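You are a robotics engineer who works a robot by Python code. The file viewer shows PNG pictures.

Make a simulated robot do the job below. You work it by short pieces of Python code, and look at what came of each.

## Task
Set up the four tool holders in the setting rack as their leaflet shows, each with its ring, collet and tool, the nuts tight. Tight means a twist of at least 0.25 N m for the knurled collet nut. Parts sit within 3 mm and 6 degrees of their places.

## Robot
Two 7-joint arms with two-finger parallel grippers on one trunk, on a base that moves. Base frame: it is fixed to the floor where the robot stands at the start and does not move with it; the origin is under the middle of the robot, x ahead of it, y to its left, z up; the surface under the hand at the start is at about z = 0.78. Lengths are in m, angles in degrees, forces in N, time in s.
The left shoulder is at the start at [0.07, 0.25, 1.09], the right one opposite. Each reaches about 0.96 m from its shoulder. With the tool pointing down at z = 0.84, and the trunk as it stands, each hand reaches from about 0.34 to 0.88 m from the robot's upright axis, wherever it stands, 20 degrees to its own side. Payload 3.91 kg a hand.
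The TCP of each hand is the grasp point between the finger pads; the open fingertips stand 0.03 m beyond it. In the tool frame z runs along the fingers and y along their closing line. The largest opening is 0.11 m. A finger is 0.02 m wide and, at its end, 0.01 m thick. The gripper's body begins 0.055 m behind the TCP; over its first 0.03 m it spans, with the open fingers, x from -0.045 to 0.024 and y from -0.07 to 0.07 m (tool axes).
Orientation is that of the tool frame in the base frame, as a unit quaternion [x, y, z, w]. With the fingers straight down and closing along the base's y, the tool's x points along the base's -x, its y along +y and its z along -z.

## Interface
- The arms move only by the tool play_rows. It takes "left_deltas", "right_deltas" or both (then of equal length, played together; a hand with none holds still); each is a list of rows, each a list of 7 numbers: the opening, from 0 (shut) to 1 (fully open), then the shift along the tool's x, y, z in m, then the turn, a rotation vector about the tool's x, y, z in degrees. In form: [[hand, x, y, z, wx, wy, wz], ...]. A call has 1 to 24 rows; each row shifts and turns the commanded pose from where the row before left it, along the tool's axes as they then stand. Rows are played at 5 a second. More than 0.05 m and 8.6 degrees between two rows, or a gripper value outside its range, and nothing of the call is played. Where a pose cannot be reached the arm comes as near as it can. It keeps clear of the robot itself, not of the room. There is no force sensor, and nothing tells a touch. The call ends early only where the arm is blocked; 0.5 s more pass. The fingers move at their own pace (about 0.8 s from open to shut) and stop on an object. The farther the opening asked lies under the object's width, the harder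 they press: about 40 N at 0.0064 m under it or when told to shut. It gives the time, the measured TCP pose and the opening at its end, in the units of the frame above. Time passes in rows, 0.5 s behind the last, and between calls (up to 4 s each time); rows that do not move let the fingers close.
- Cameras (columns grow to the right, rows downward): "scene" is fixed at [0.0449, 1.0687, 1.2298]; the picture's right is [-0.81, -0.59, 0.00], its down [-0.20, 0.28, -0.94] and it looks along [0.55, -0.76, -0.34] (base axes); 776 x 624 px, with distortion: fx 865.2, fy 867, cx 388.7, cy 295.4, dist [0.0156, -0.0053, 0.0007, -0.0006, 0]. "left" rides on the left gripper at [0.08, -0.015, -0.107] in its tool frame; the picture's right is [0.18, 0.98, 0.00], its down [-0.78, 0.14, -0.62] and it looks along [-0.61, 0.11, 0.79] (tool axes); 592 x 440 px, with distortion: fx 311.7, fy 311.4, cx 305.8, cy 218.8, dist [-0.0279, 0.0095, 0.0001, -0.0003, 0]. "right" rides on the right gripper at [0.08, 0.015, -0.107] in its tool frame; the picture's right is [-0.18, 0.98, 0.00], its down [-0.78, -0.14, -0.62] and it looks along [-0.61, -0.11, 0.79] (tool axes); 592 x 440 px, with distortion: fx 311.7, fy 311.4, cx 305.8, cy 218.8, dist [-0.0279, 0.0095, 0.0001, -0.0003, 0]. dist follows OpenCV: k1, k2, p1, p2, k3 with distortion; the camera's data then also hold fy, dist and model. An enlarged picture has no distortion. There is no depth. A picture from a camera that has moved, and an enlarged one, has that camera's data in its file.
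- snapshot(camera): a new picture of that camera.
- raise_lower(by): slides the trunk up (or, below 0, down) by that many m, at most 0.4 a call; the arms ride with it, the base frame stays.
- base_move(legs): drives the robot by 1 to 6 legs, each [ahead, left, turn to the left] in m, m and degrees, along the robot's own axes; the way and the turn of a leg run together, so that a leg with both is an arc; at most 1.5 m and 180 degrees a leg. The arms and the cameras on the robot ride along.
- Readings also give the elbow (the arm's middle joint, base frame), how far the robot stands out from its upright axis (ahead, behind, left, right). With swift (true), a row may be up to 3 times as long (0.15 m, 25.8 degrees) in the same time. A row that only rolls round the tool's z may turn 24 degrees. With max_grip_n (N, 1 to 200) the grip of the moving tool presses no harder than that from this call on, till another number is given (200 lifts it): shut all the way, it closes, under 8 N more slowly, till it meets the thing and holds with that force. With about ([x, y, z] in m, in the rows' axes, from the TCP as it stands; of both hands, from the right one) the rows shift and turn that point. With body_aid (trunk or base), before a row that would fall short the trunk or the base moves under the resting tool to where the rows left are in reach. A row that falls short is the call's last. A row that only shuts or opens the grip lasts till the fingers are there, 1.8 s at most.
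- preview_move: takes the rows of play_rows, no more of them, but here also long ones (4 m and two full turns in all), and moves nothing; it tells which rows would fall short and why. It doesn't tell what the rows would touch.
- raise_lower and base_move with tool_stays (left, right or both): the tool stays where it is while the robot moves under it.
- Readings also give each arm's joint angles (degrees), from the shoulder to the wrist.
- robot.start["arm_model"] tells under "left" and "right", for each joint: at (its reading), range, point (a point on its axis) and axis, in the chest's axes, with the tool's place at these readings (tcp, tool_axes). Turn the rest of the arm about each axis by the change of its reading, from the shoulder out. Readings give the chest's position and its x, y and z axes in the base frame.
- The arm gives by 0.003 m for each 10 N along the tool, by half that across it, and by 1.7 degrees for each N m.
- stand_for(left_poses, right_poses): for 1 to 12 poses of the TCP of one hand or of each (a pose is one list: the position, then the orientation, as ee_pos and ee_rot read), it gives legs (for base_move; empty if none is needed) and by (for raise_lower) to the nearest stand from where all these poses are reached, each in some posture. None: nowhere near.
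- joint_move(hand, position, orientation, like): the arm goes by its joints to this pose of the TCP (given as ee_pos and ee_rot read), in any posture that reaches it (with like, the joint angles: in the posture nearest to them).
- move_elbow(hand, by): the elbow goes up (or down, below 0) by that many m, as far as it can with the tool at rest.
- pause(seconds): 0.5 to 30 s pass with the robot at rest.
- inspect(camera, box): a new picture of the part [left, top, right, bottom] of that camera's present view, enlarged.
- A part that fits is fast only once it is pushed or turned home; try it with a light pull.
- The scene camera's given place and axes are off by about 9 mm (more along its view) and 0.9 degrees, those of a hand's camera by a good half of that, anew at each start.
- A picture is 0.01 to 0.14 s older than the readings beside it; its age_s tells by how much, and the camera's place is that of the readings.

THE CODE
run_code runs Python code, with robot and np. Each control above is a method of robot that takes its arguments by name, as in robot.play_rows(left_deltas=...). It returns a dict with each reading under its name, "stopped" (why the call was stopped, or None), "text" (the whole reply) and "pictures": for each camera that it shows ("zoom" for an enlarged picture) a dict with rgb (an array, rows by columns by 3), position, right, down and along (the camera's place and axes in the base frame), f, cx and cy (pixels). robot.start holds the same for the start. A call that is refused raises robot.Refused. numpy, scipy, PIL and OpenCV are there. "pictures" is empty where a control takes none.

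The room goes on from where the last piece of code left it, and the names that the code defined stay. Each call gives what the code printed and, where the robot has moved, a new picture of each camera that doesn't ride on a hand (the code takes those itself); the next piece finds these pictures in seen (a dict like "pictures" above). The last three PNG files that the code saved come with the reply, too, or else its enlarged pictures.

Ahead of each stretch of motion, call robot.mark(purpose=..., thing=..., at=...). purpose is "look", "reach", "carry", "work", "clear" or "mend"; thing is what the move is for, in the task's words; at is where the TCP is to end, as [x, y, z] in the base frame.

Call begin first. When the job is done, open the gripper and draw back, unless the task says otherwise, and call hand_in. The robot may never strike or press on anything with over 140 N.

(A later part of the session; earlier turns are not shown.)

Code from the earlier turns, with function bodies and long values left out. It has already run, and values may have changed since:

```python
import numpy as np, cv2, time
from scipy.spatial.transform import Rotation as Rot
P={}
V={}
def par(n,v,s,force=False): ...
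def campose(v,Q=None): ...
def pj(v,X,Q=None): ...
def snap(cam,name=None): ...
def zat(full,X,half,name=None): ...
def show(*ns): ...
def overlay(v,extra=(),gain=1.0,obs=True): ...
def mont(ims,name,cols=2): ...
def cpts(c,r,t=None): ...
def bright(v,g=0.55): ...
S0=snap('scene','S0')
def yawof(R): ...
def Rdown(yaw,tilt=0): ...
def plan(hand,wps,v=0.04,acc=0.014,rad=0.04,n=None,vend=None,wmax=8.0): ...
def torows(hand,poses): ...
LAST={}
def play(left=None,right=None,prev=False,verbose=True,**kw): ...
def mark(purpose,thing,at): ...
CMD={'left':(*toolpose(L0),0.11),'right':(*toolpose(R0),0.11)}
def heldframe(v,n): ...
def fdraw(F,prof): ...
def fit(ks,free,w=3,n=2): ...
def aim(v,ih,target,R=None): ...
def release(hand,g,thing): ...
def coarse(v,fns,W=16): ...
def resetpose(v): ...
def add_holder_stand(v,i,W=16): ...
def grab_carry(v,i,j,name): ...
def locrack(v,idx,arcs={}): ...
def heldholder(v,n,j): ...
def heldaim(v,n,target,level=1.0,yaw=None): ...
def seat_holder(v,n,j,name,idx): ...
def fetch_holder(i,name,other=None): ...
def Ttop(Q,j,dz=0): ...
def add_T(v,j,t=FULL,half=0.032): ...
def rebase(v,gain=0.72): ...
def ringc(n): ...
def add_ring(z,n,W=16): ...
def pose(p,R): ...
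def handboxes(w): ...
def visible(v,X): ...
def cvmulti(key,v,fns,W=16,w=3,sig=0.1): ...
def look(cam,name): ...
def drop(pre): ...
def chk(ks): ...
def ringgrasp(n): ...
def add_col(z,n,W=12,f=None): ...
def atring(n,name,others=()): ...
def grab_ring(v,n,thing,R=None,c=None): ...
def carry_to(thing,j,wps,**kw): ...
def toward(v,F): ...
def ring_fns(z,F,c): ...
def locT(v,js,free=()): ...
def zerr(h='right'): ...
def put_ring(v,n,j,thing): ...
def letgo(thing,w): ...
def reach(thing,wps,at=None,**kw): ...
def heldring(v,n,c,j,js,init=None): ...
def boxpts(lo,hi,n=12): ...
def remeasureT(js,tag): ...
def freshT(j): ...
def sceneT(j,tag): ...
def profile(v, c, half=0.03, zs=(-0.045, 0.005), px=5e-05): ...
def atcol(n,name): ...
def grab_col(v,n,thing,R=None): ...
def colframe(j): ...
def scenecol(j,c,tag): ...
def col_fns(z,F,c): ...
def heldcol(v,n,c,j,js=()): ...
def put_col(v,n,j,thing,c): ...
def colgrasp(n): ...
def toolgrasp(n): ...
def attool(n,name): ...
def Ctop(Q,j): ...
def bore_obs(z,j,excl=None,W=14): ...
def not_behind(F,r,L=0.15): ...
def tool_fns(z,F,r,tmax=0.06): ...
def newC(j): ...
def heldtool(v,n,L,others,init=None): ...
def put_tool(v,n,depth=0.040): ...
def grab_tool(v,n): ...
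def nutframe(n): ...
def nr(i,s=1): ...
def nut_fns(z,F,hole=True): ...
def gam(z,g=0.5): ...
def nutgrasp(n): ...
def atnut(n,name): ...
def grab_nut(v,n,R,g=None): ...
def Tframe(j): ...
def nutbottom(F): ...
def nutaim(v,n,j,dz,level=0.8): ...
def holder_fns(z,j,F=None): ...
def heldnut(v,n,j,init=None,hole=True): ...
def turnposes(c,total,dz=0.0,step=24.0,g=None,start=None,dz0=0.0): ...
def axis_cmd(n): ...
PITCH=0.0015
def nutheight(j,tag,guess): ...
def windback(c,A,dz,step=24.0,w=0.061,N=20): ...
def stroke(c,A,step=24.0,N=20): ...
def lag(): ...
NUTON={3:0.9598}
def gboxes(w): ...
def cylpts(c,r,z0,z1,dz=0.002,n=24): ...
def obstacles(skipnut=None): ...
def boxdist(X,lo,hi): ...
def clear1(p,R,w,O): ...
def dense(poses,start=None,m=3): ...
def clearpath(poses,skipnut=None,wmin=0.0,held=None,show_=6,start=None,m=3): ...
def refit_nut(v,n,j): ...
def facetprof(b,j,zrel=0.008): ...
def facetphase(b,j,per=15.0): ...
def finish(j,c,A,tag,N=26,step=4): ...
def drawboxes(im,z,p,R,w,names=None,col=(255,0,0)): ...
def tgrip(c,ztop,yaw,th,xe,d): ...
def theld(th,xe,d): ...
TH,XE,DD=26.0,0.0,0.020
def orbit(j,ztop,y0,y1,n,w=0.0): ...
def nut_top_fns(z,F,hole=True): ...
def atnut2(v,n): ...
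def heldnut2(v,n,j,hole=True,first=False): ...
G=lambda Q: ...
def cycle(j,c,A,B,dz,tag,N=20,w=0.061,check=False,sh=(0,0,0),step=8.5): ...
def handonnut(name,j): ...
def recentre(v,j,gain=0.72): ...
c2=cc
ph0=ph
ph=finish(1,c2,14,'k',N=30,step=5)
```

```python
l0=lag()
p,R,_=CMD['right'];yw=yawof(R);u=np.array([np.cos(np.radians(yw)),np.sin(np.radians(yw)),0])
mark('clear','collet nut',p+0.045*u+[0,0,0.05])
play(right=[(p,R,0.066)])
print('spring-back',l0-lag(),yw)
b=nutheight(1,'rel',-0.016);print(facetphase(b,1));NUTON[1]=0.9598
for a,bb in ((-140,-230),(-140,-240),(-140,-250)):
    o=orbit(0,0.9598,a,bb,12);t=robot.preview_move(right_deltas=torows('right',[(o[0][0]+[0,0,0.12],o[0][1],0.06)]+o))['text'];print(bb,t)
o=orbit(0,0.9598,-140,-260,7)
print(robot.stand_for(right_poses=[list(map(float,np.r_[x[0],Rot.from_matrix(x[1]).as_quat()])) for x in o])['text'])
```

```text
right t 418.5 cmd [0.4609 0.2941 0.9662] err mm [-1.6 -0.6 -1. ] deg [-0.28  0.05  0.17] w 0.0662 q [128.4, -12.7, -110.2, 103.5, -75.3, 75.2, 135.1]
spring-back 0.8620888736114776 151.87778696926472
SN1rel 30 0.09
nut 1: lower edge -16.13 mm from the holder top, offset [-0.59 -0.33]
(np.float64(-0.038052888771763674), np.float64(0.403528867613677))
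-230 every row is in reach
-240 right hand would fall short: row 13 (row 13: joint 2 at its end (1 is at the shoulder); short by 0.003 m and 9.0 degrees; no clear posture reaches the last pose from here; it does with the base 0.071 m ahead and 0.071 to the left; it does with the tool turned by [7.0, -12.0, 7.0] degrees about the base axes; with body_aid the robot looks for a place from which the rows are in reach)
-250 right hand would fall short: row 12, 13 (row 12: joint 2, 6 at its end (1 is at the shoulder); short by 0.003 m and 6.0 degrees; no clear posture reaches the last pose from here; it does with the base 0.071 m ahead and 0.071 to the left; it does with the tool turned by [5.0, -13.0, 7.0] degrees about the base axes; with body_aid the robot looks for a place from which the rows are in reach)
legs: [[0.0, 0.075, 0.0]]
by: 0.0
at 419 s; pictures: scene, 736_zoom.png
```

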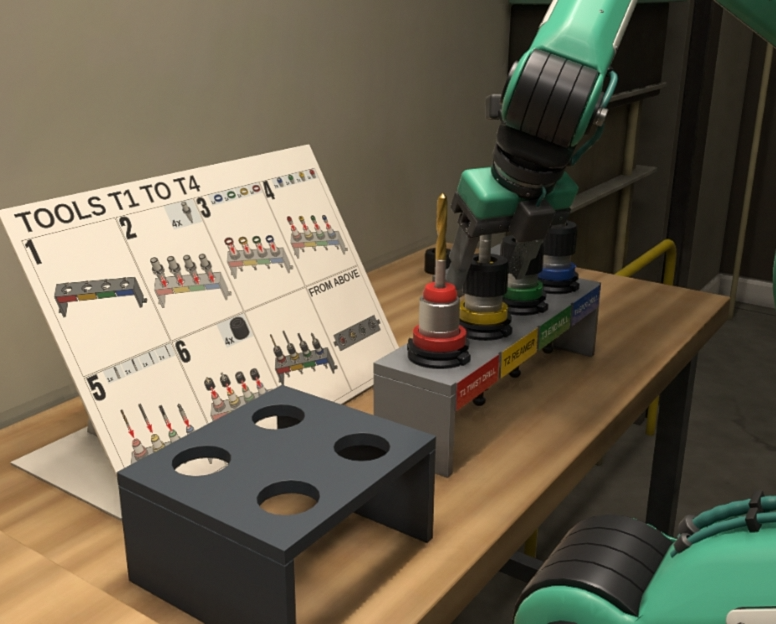

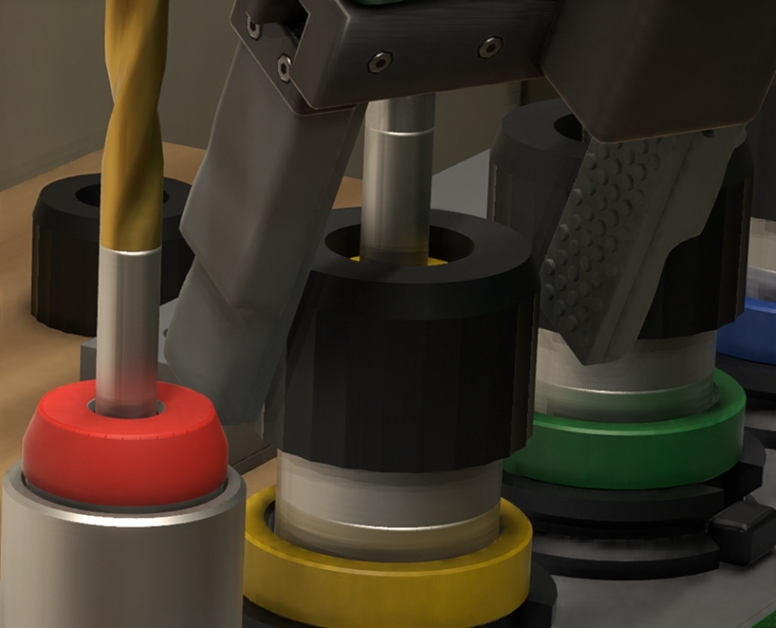

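```python
l=snap('left')
def grid(v,g=.6):
    im=bright(v,g).copy();o,Rc_=campose(v)
    for x in np.arange(-1,1.01,0.25):
        for y in np.arange(-0.5,2.01,0.25):
            X=np.array([x,y,0.]);c=(X-o)@Rc_
            if c[2]>0.1 and abs(c[0]/c[2])<1.1 and abs(c[1]/c[2])<0.85:
                q=pj(v,X)[0];cv2.circle(im,(int(q[0]),int(q[1])),2,(255,0,0),-1);cv2.putText(im,'%.2f,%.2f'%(x,y),(int(q[0])+3,int(q[1])),0,0.3,(255,255,0),1)
    t=np.linspace(0,2*np.pi,90)
    for q in [pj(v,X)[0] for X in cpts([0.039,0.28,0.15],0.33,t) if ((X-o)@Rc_)[2]>0.1 and np.abs(((X-o)@Rc_)[:2]/((X-o)@Rc_)[2]).max()<1.1]: cv2.circle(im,(int(q[0]),int(q[1])),1,(0,255,255),-1)
    return cv2.resize(im,None,fx=1.3,fy=1.3)
cands=[]
for k,vv in V.items():
    if vv['cam']!='scene' and abs(vv['sc']-1)<0.01:
        o,Rc_=campose(vv);s=0
        for X in ([0.04,0.6,0.1],[-0.15,0.55,0.1],[0.2,0.55,0.1],[-0.17,0.85,0.5]):
            c=(np.array(X)-o)@Rc_
            s+= c[2]>0 and abs(c[0]/c[2])<0.9 and -0.68<c[1]/c[2]<0.15
        cands.append((int(s),k))
print(sorted(cands)[::-1][:12])
ks=[k for s,k in sorted(cands)[::-1][:2]]
mont([grid(l),grid(V['R44'])]+[grid(V[k]) for k in ks],'a.png')
```

```text
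[(3, 'R44'), (3, 'R41'), (3, 'R37'), (3, 'R36'), (3, 'R35'), (3, 'R34'), (3, 'R30'), (2, 'R46'), (2, 'R45'), (2, 'R40'), (2, 'R39'), (2, 'R33')]
at 419 s; pictures: a.png
```

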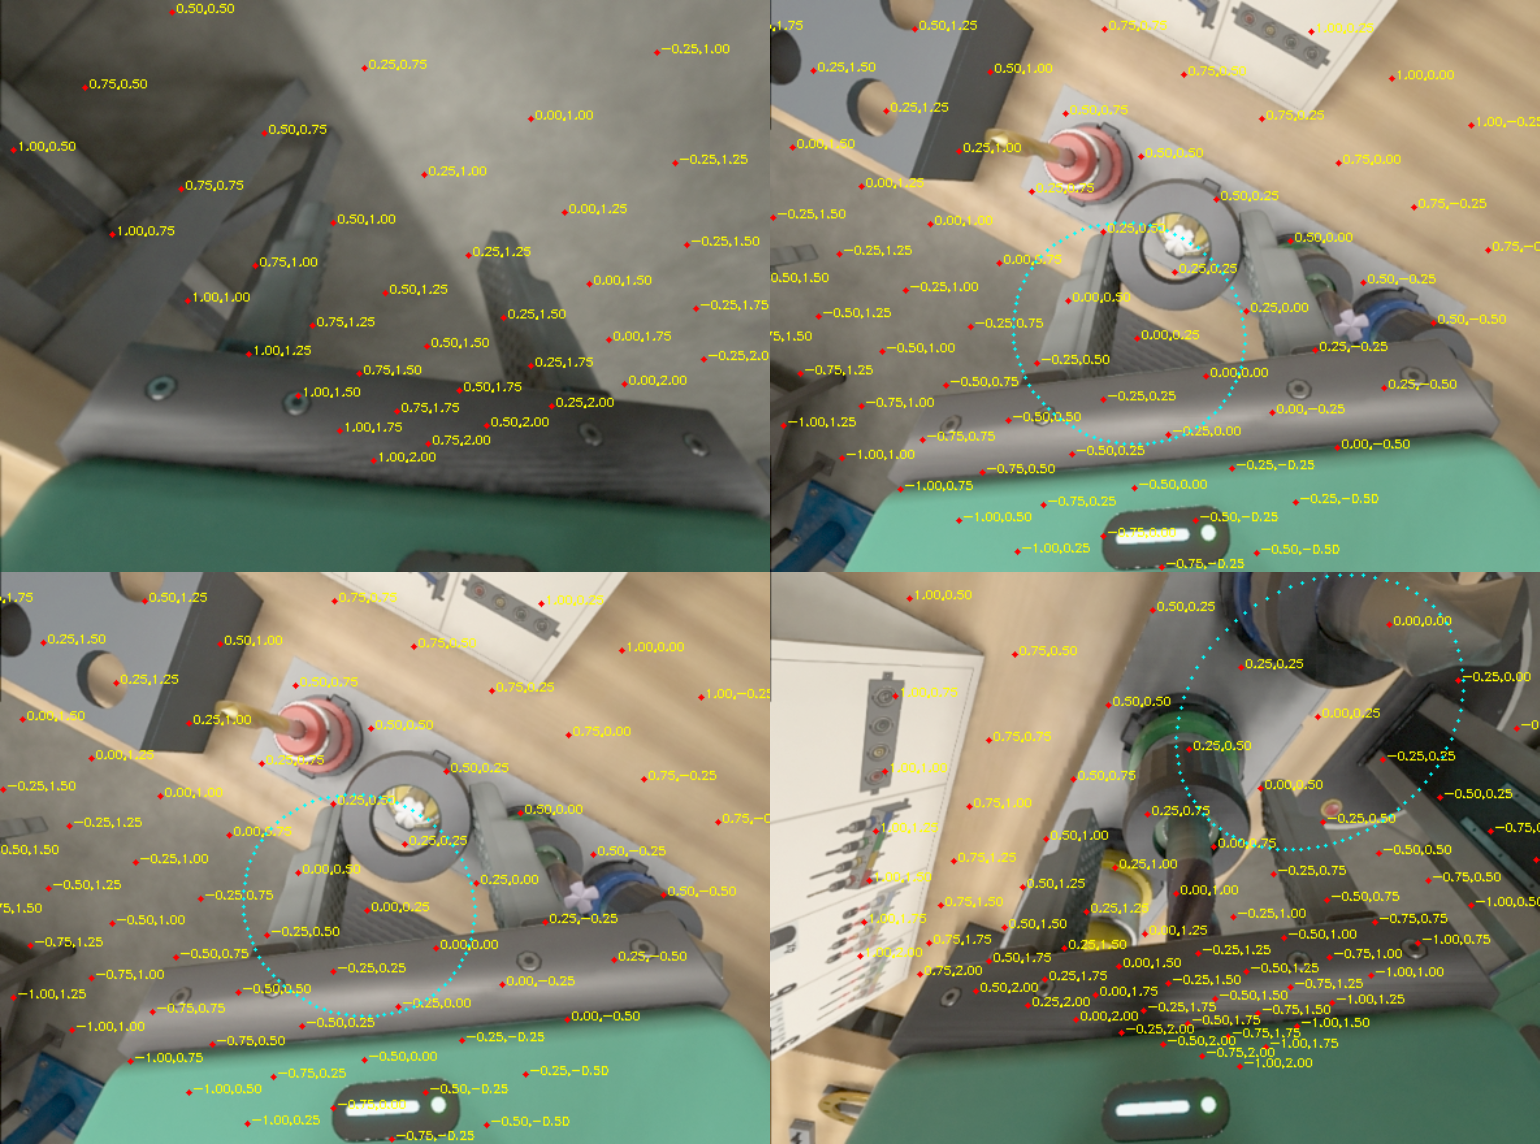

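```python
p,R,_=CMD['right'];gB,RB=tgrip(P['nB'],P['nutz'][0],-180,TH,XE,DD)
wps=[(p+0.008*u+[0,0,0.165],R,0.068),([0.58,0.14,1.11],Rdown(-198,TH),0.072),(gB+[-0.02,0.025,0.11],RB,0.072),(gB+[0,0,0.032],RB,0.072)]
pl=plan('right',wps,rad=[0.04,0.08,0.05]);L=clearpath(pl,show_=10);print(len(pl),gB);t=play(right=pl,prev=True)
print([ (k,round(d*1000,1),i) for k,(d,i) in L if i>2.5][:6]);print(pj(S0,np.r_[P['nB'],0.797]))
```

```text
clearance mm: nut1/tip- 7.8@0, nut1/tip+ 8.2@0, nut1/fin- 8.3@0, nut1/fin+ 8.8@0, tool1/rail 10.7@0, hold1/tip- 11.9@0, hold1/tip+ 12.3@0, tool0/rail 15.3@1, tool0/car- 16.0@2, hold1/fin- 18.2@0
22 [ 0.7723 -0.1214  0.8209]
preview 22 rows: every row is in reach
[(('tool3', 'tip+'), np.float64(87.2), 8.333333333333334), (('tool3', 'fin+'), np.float64(95.6), 8.666666666666666), (('tool2', 'tip-'), np.float64(97.1), 7.333333333333333), (('tool2', 'fin-'), np.float64(105.2), 8.0), (('tool3', 'conn'), np.float64(110.0), 11.333333333333334), (('tool3', 'car+'), np.float64(127.4), 10.0)]
[[439.0556 260.9015]]
at 419 s; pictures: scene
```

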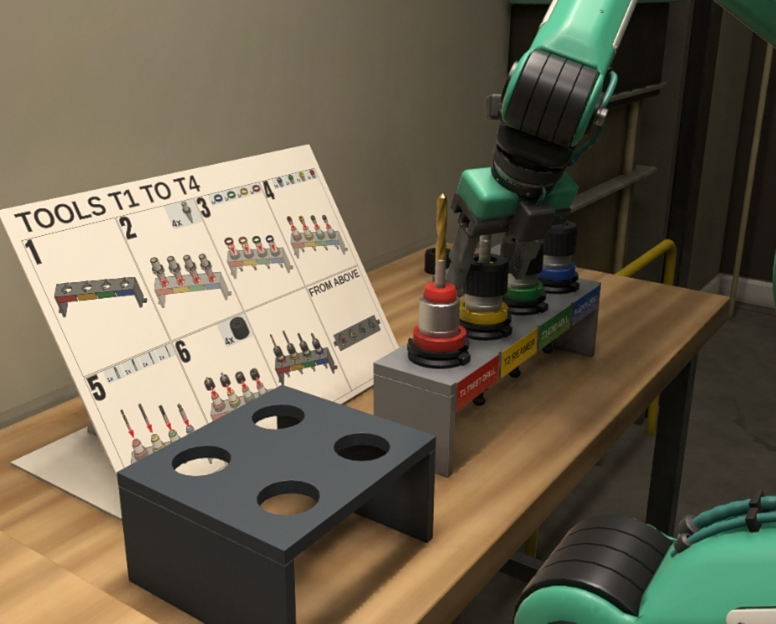

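```python
mark('reach','collet nut',gB);play(right=pl,max_grip_n=200)
v=look('right','R51');z=atnut2(v,'nB')
```

```text
right t 423.4 cmd [ 0.7723 -0.1214  0.8529] err mm [-3.  -0.8 -1.6] deg [-0.05  0.12  0.22] w 0.0722 q [104.7, 40.4, -122.9, 88.5, -99.9, 49.9, 54.0]
R51nB 45 0.03 | R51nB.1 30 0.02
cam-pose [ 0.7707 -0.1219  0.8525] err mm [-1.65 -0.47 -0.4 ] deg [-0.06  0.07  0.23]
at 423 s; pictures: scene, a.png
```

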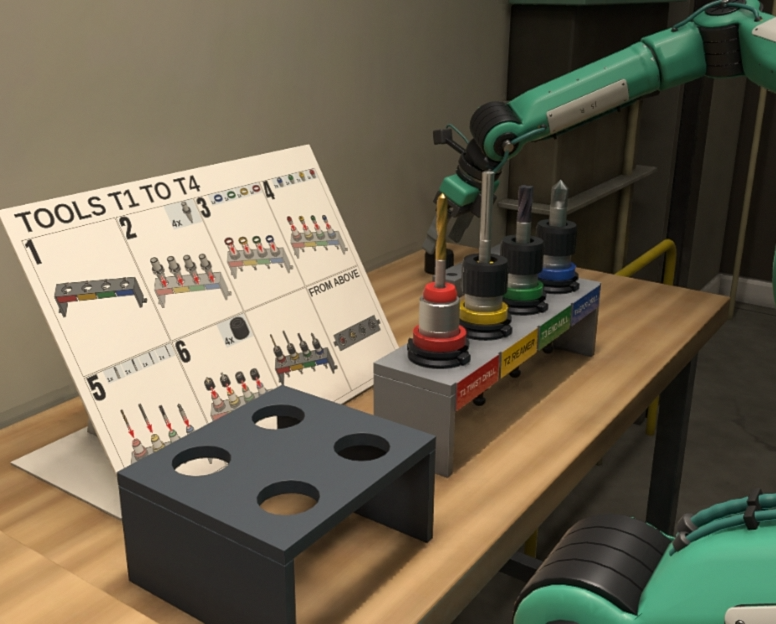

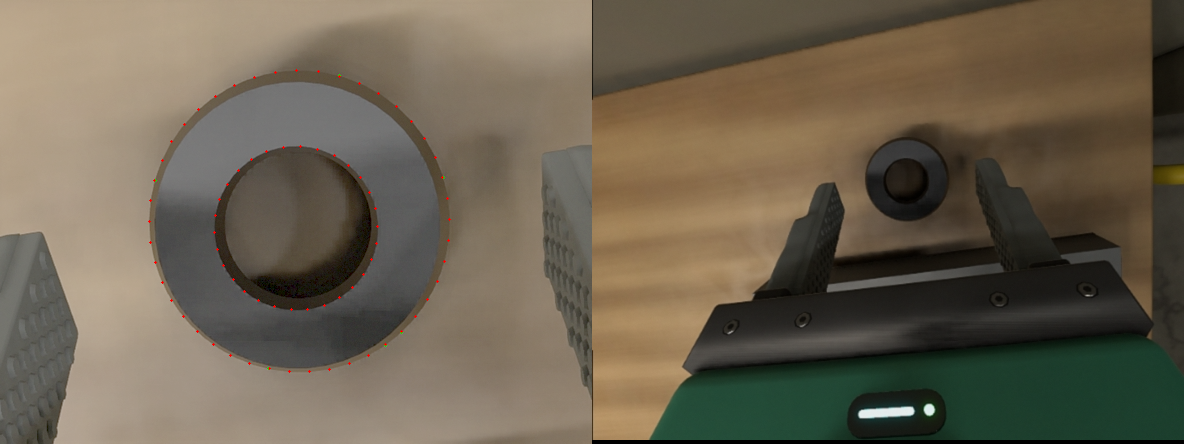

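```python
g=grab_nut(v,'nB',RB,gB)
v=look('right','R52');par('inB',theld(TH,XE,DD),[.002,.001,.002,.004,.004,.001],True);F=heldframe(v,'inB')
z=gam(zat(v,F(P)[0]-[0,0,0.005],0.036,'R52n'));ks=cvmulti(z['name'],z,nut_top_fns(z,F),24,3);fit(ks,['inB'],w=2);chk(ks);show('inB')
t,R2=tgrip(Ttop(P,0),0.9418+0.085+0.034,-142,TH,XE,DD);SIDE=0.18
st=np.array([t[0]+0.06,t[1]-SIDE-0.03,1.135])
wps=[(g+[0,0,0.06],RB,0),([0.62,0.03,1.12],Rdown(-152,TH),0),(st,R2,0)]
pl=plan('right',wps,rad=[0.04,0.10]);L=clearpath(pl,wmin=0.048,held=P['inB']);print(len(pl),t,st)
L=clearpath([(st+[0,y,0],R2,0) for y in np.linspace(0.02,SIDE,9)],wmin=0.048,held=P['inB'],start=(st,R2,0))
tt=play(right=pl,prev=True);assert 'every row' in tt and L[0][1][0]>0.02
mark('carry','collet nut',tgrip(Ttop(P,0),0.9643,-142,TH,XE,DD)[0]);play(right=pl)
before=dict(LAST)
r=robot.base_move(legs=[[0.0,SIDE,0.0]]);LAST.clear();LAST.update(r);print(r['text'])
```

```text
right t 425.2 cmd [ 0.7723 -0.1214  0.8209] err mm [0.5 0.5 0.5] deg [ 0.   -0.13 -0.  ] w 0.0496 q [101.5, 39.5, -123.1, 87.1, -102.5, 47.7, 55.8]
R52n 33 0.05 | R52n.1 30 0.05
inB [   7.95    0.07   12.46   -1.28 -451.35   -0.02] +- [0.06 0.03 0.11 3.12 3.05 1.  ]
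clearance mm: tool2/NUT 78.4@16, tool2/tip- 83.9@16, tool3/NUT 90.0@14, tool2/fin- 98.4@16, tool3/tip- 105.3@13, tool1/tip- 108.2@16
16 [0.4618 0.3686 1.0678] [0.5218 0.1586 1.135 ]
clearance mm: tool1/NUT 48.7@6, tool1/tip- 54.9@5, tool0/NUT 59.2@9, tool0/tip- 61.7@9, tool1/fin- 67.5@5, tool0/fin- 74.2@9
preview 16 rows: every row is in reach
right t 428.9 cmd [0.5218 0.1586 1.135 ] err mm [ 2.3  3.4 -2.1] deg [ 0.01 -0.16  0.08] w 0.0496 q [131.2, 26.7, -100.2, 113.8, -72.3, 66.4, 48.9]
time: 431.0
left_ee_pos: [0.1549, 0.9125, 0.763]
left_ee_rot: [-0.422, 0.906, 0.0, 0.001]
left_gripper_width: 0.058
left_joint angles: [82.0, 137.9, -114.5, 132.6, 73.2, -64.1, 47.0]
left_elbow: [-0.1737, 0.8723, 1.1208]
right_ee_pos: [0.5233, 0.3491, 1.1339]
right_ee_rot: [0.92, 0.32, 0.213, -0.074]
right_gripper_width: 0.0496
right_joint angles: [131.2, 26.8, -100.2, 113.9, -72.4, 66.4, 48.8]
right_elbow: [0.3872, -0.0693, 1.3272]
trunk travel left (down, up): [-0.524, 0.416]
robot x, y, heading: [0.038, 0.3427, 0.2]
stands out: [0.53, 0.294, 0.622, 0.482]
chest position: [0.0406, 0.3436, 1.0893]
chest axes: [[1.0, 0.0043, -0.0016], [-0.0043, 1.0, -0.0008], [0.0016, 0.0008, 1.0]]
at 431 s; pictures: scene, 751_zoom.png
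```

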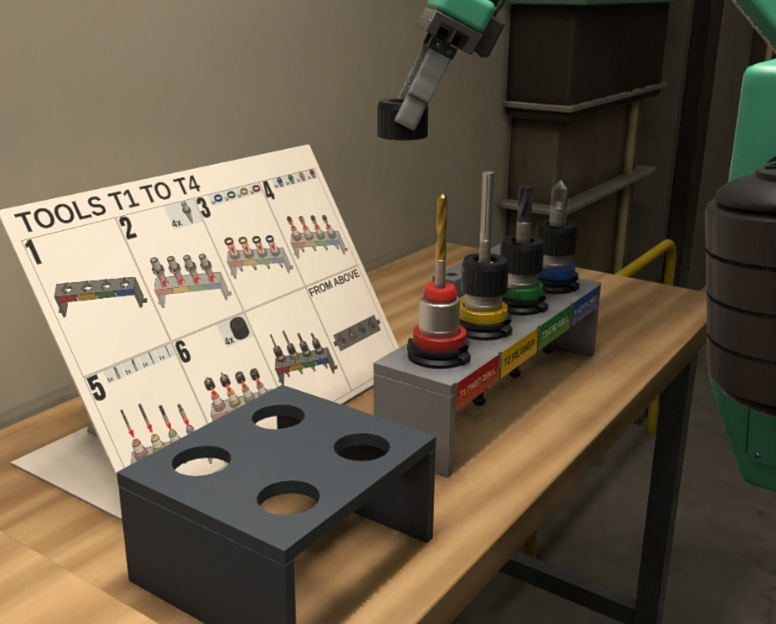

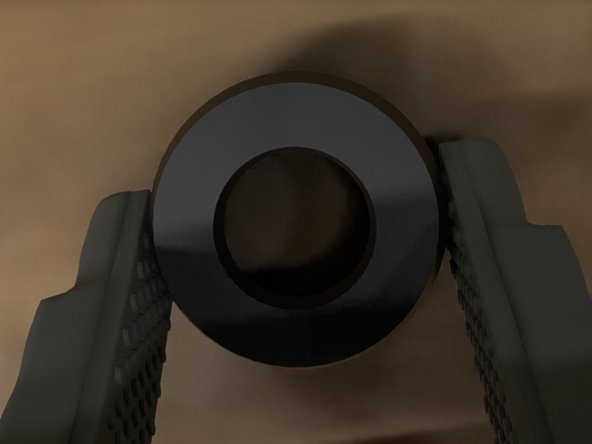

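```python
for h in ('right','left'): CMD[h]=(np.array(LAST[h+'_ee_pos'],float),Rot.from_quat(LAST[h+'_ee_rot']).as_matrix(),CMD[h][2])
v=look('right','R53');F=heldframe(v,'inB');c=F(P)[0]
b=gam(zat(S0,c-[0,0,0.02],0.04,'R53Sn'),.6);a=gam(zat(v,Ttop(P,0,-0.0),0.06,'R53h'),.7);a2=gam(zat(v,c-[0,0,0.005],0.04,'R53n'),.6)
ex=[cpts(Ttop(P,j,0),0.021) for j in (0,1)]+[cpts(Ttop(P,0,0.012),0.0063),cpts(np.r_[Ttop(P,0)[:2],1.044],0.005)]
mont([overlay(b,fdraw(F,[(0.02285,0),(0.0248,-0.0338)])),overlay(a,ex),bright(v,.7),overlay(a2,fdraw(F,[(0.0131,0),(0.0249,-0.006)]))],'a.png')
```

```text
at 431 s; pictures: a.png
```

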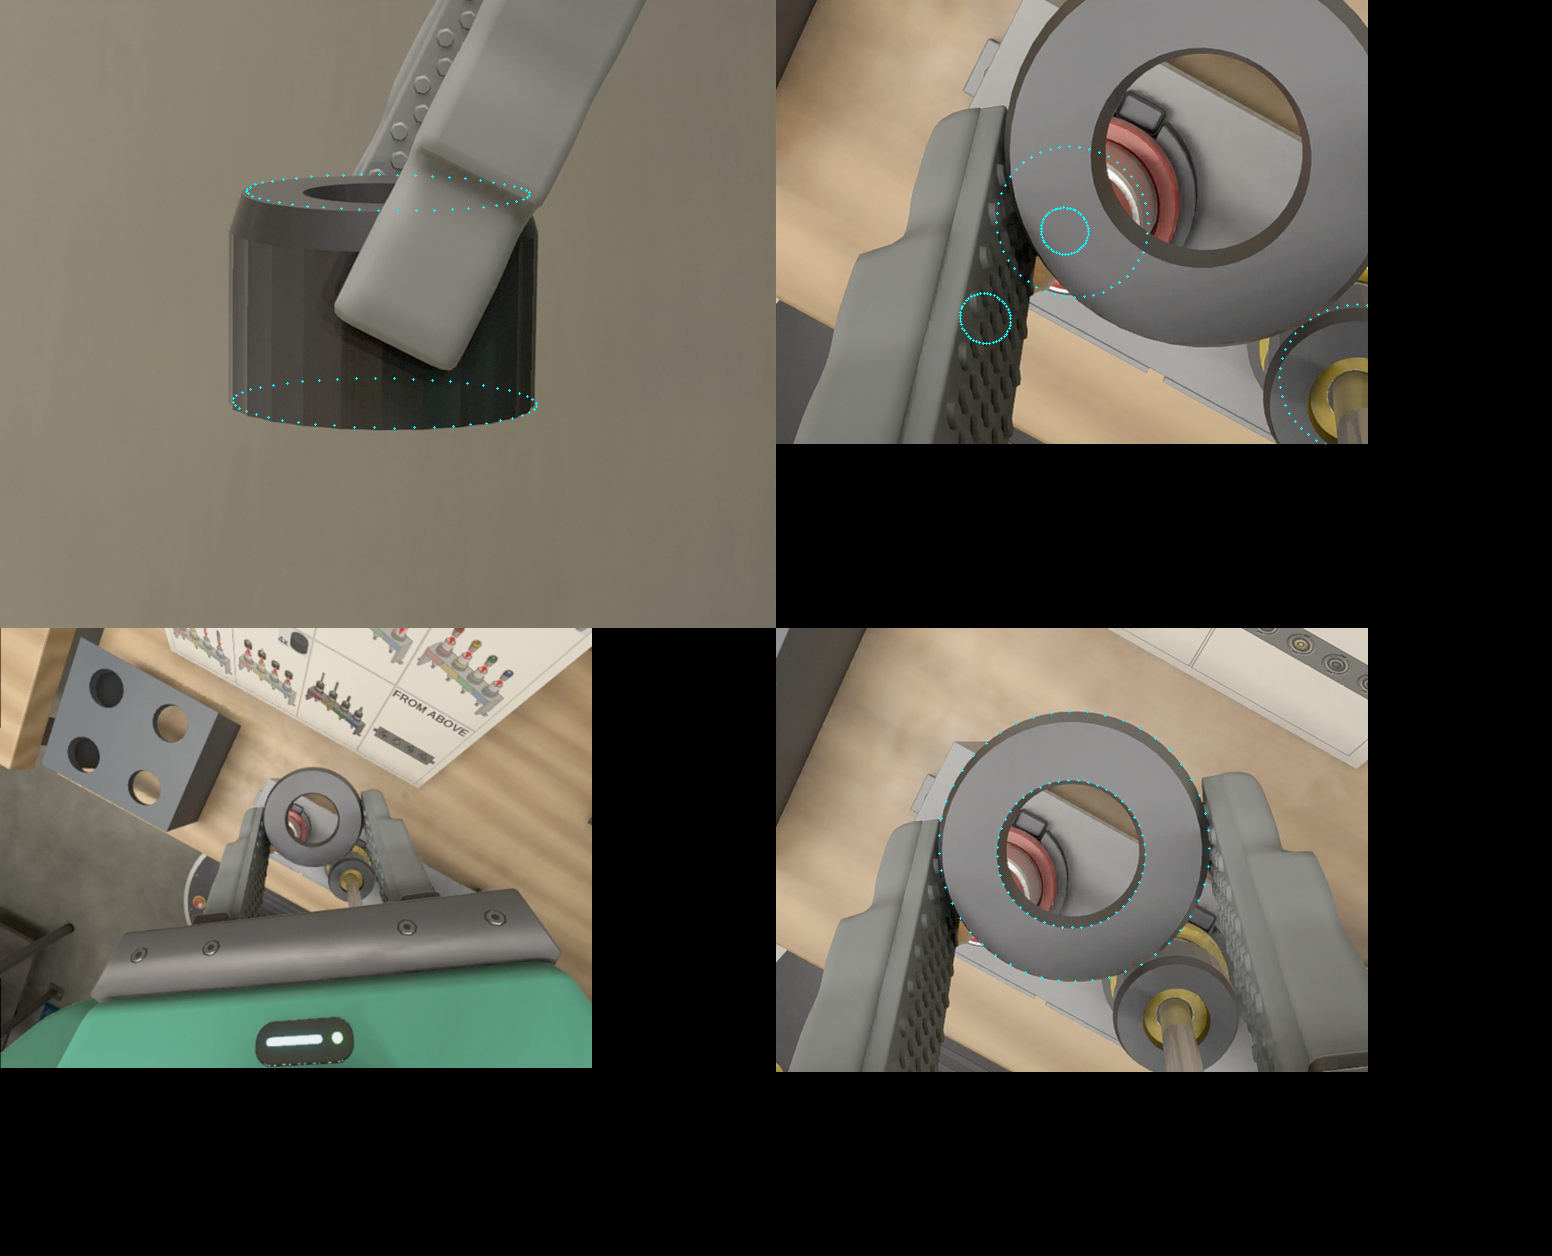

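```python
q,R=heldaim(v,'inB',Ttop(P,0,0.034+0.085),0.5)
pl=plan('right',[(np.r_[q[:2],1.118],R,0),(q,R,0)],rad=0.02,v=0.03,vend=(0.03,0.018));L=clearpath(pl,wmin=0.048,held=P['inB']);assert L[0][1][0]>0.008
o=orbit(0,0.9598,-140,-262,14);print(robot.preview_move(right_deltas=torows('right',[(q,R,0)]+o))['text'])
mark('carry','collet nut',tgrip(Ttop(P,0),0.9643,-142,TH,XE,DD)[0]);play(right=pl)
v=look('right','R54');heldnut2(v,'inB',0,first=True)
```

```text
clearance mm: tool0/NUT 12.7@6, tool0/tip+ 18.9@5, tool0/tip- 19.1@6, tool0/fin+ 22.8@6, tool0/fin- 22.9@6, tool1/fin+ 38.7@6
every row is in reach
right t 432.6 cmd [0.4623 0.369  1.0686] err mm [-1.1  0.2 -1.3] deg [ 0.01 -0.1  -0.02] w 0.0496 q [130.9, 22.7, -102.6, 125.2, -80.3, 60.3, 64.8]
R54n 34 0.05 | R54n.1 30 0.02 | R54Sn 9 0.02 | R54Sn.1 18 0.04 | R54Sn.2 6 0.07 | R54Sn.3 2 0.32 | R54Sh 14 0.02 | R54Sh.1 14 0.01
inB [   8.02    0.04   12.4    -3.85 -455.79   -0.04] +- [0.06 0.03 0.1  2.13 2.57 1.  ]
T0 [ 0.16 -0.22] +- [0.24 0.39]
cam-pose [0.4621 0.3691 1.0674] err mm [-0.15  0.13 -1.23] deg [-0.06 -0.16 -0.02]
nut bottom - holder top [ 0.0771 -0.0223 83.877 ] tilt [-0.16  0.27]
at 433 s; pictures: scene, a.png
```

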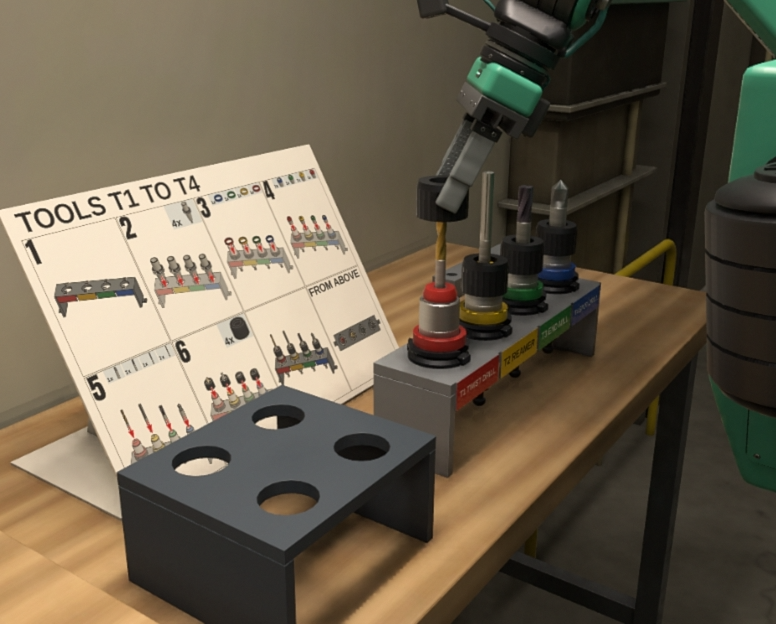

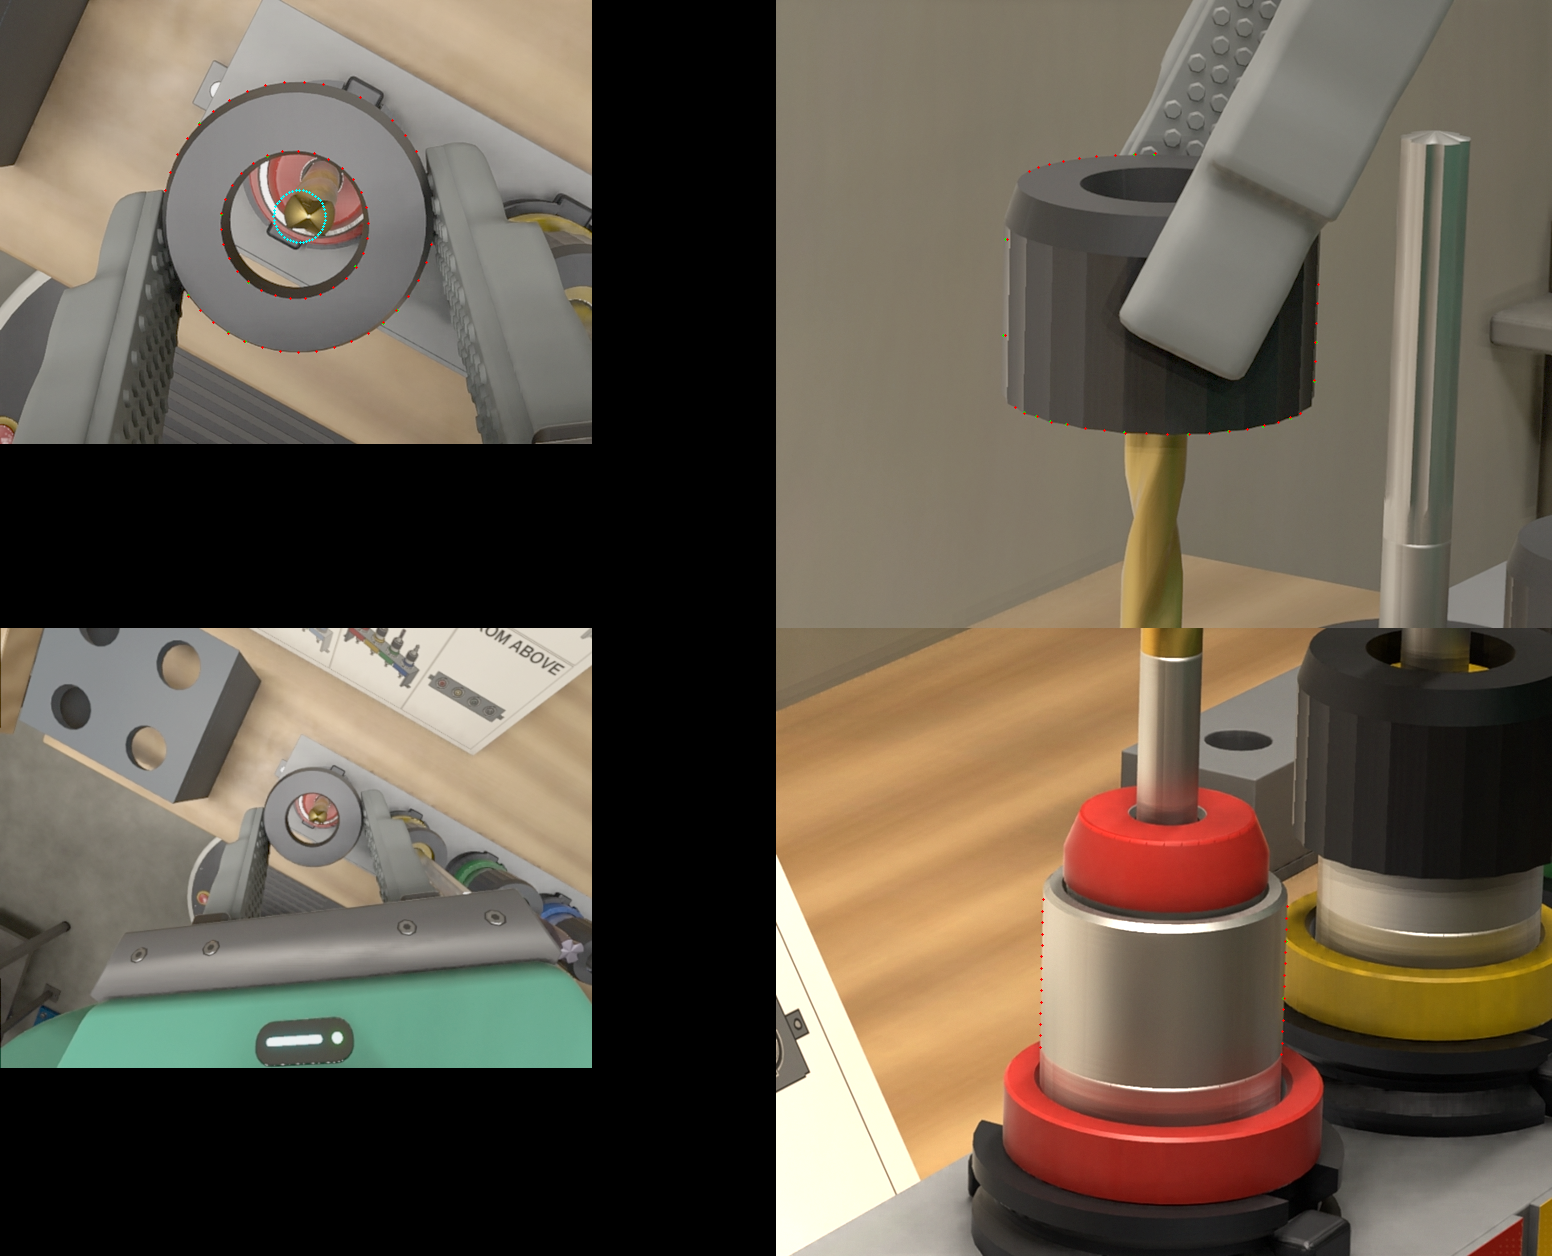

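```python
_obst0=obstacles if '_obst0' not in globals() else _obst0
def obstacles(skipnut=None):
    O=_obst0(skipnut);O['tool1']=O['tool1']+[-0.002,0.0005,0];return O
q,R=nutaim(v,'inB',0,0.005,0.6)
p=CMD['right'][0]
pl=plan('right',[(np.r_[q[:2],p[2]-0.012],R,0),(q,R,0)],v=0.022,acc=0.01,rad=0.005)
L=clearpath(pl,wmin=0.049,held=P['inB']);assert L[0][1][0]>0.003
mark('carry','collet nut',q);play(right=pl)
v=look('right','R55');heldnut2(v,'inB',0)
z=gam(zat(v,Ttop(P,0,0.012),0.02,'R55c'),.7);mont([overlay(z,[cpts(Ttop(P,0,0.012),0.0064)])],'b.png')
```

```text
clearance mm: hold0/NUT 4.6@4, tool1/rail 5.2@5, tool0/NUT 8.0@1, hold0/tip+ 9.5@5, hold0/tip- 9.7@5, tool0/rail 10.4@5
right t 434.0 cmd [0.4622 0.3689 0.9885] err mm [ 0.5 -1.   0.3] deg [-0.1  -0.04  0.  ] w 0.0496 q [125.6, 20.1, -109.7, 129.1, -93.9, 55.1, 73.8]
R55n 27 0.03 | R55n.1 22 0.01 | R55Sn 10 0.02 | R55Sn.1 18 0.08 | R55Sn.2 5 0.03 | R55Sn.3 8 0.01 | R55Sh 14 0.03 | R55Sh.1 14 0.01
inB [   8.01    0.05   12.42   -3.54 -454.06   -0.03] +- [0.06 0.03 0.1  1.95 2.21 1.  ]
T0 [ 0.13 -0.17] +- [0.24 0.39]
cam-pose [0.4634 0.368  0.9897] err mm [ 1.21 -0.96  1.15] deg [-0.08 -0.09 -0.03]
nut bottom - holder top [ 1.3847 -1.1074  6.1345] tilt [-0.22  0.11]
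at 434 s; pictures: scene, a.png, b.png
```

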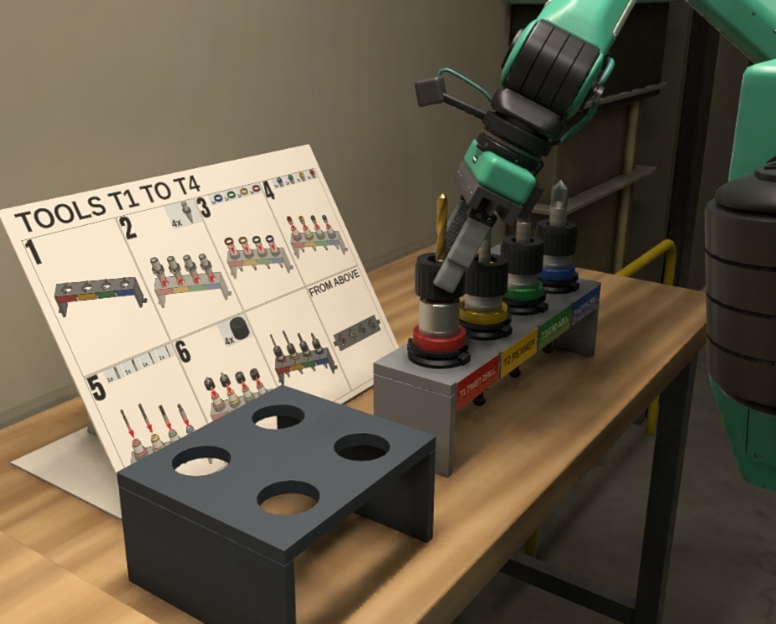

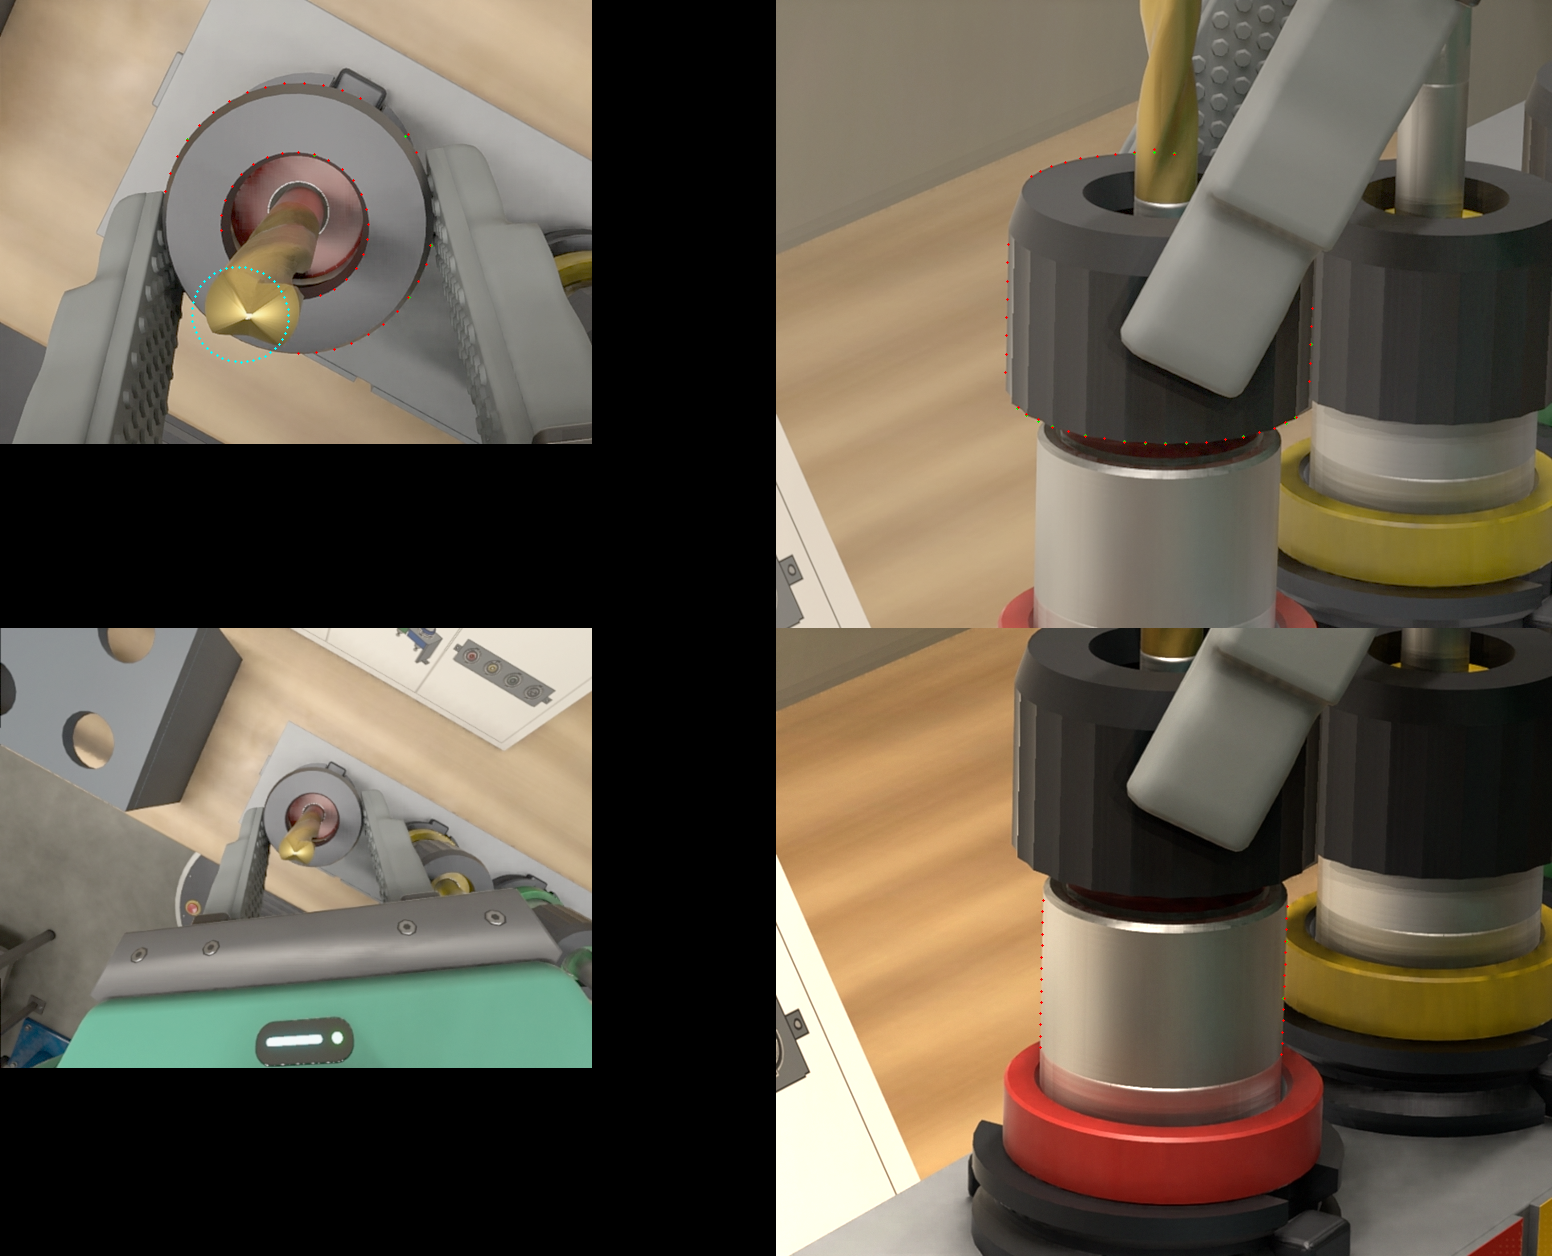

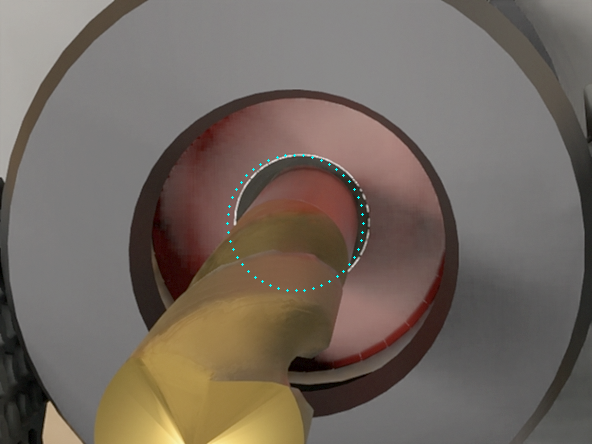

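```python
q,R=nutaim(v,'inB',0,-0.0115-0.002,0.5);q=q+[0,-0.0002,0]
p=CMD['right'][0]
ps=[(np.r_[q[:2],p[2]-0.002],R,0),(np.r_[q[:2],p[2]-0.005],R,0),(np.r_[q[:2],p[2]-0.010],R,0),(np.r_[q[:2],p[2]-0.015],R,0),(np.r_[q[:2],q[2]+0.001],R,0),(q,R,0)]
clearpath(ps,wmin=0.049)
mark('carry','collet nut',q);play(right=ps)
b=nutheight(0,'a',-0.0115);print(zerr());v=look('right','R56');mont([overlay(b),bright(v,.6)],'a.png')
p,R,_=CMD['right'];c1=axis_cmd('inB');print(c1,Ttop(P,0),yawof(R))
ps=turnposes(c1,120,dz=-PITCH*120/360,step=8.5);clearpath(ps,wmin=0.061);print(len(ps));t=play(right=ps,prev=True)
```

```text
clearance mm: hold0/tip- 3.6@6, hold0/tip+ 3.8@5, tool1/rail 4.5@0, tool0/rail 10.3@0, hold0/fin- 10.6@6, hold0/fin+ 10.8@6
right t 435.4 cmd [0.4621 0.3688 0.9701] err mm [0.8 0.6 2.4] deg [-0.06 -0.02 -0.11] w 0.0496 q [123.7, 19.1, -110.9, 129.6, -97.4, 54.7, 76.4]
SN0a 30 0.05
nut 0: lower edge -11.60 mm from the holder top, offset [-0.05 -0.03]
0.0024333063662067556
[0.4721 0.3766 0.9624] [0.4721 0.3768 0.9419] -141.67489531105554
clearance mm: tool1/rail 6.4@0, hold0/tip- 9.4@5, hold0/tip+ 9.5@14, tool0/rail 10.1@14, tool1/car+ 10.9@0, nut1/fin+ 12.2@2
16
preview 16 rows: every row is in reach
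at 436 s; pictures: scene, a.png
```

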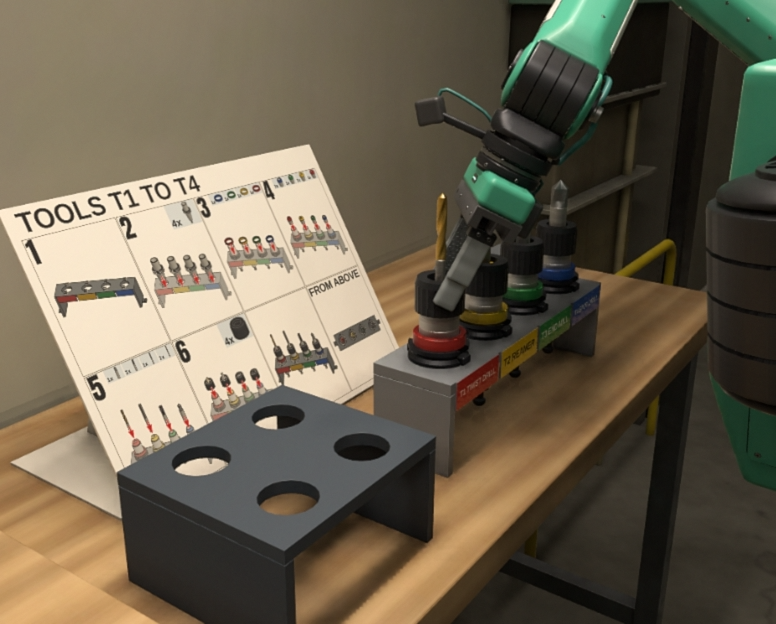

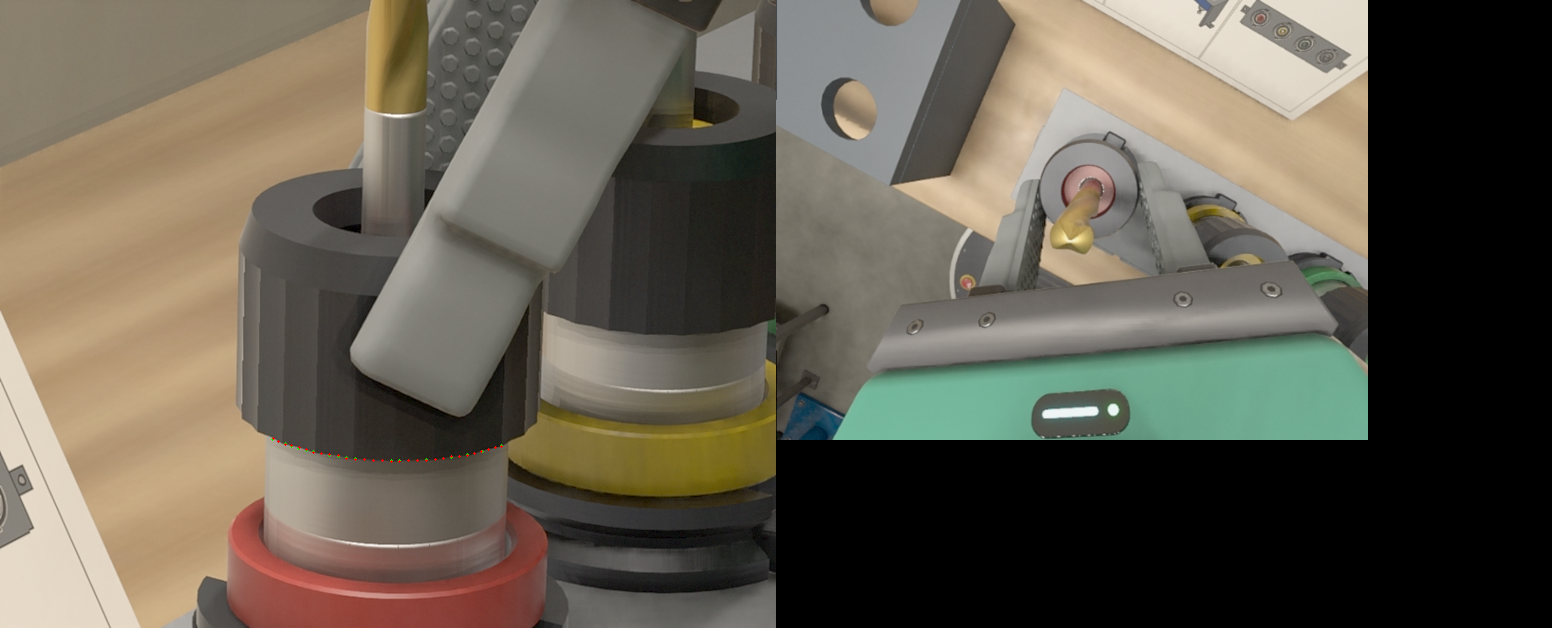

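```python
mark('work','collet nut',ps[-1][0]);play(right=ps,max_grip_n=20)
b=nutheight(0,'b',-0.0121);print(zerr(),lag(),LAST['right_elbow']);v,a=handonnut('R57',0);mont([overlay(b),bright(v,.6)],'a.png')
```

```text
right t 439.0 cmd [0.4703 0.3891 0.9696] err mm [-0.8  0.3  0.5] deg [-0.27  0.13  0.24] w 0.0494 q [127.3, -5.2, -115.8, 102.3, -58.4, 84.9, 171.4]
SN0b 30 0.05
nut 0: lower edge -12.38 mm from the holder top, offset [-0.32 -0.2 ]
0.0005333063662066317 0.23539803875130774 [0.4348, 0.1497, 1.3229]
R57n 20 0.07 | R57n.1 19 0.05
cam-pose [0.47   0.3892 0.9712] err mm [-0.31  0.08  1.61] deg [-0.19  0.13  0.19]
nut top in tool [ 8.   0.1 12.5] nominal [ 8.8  0.  12. ]
at 439 s; pictures: scene, a.png
```

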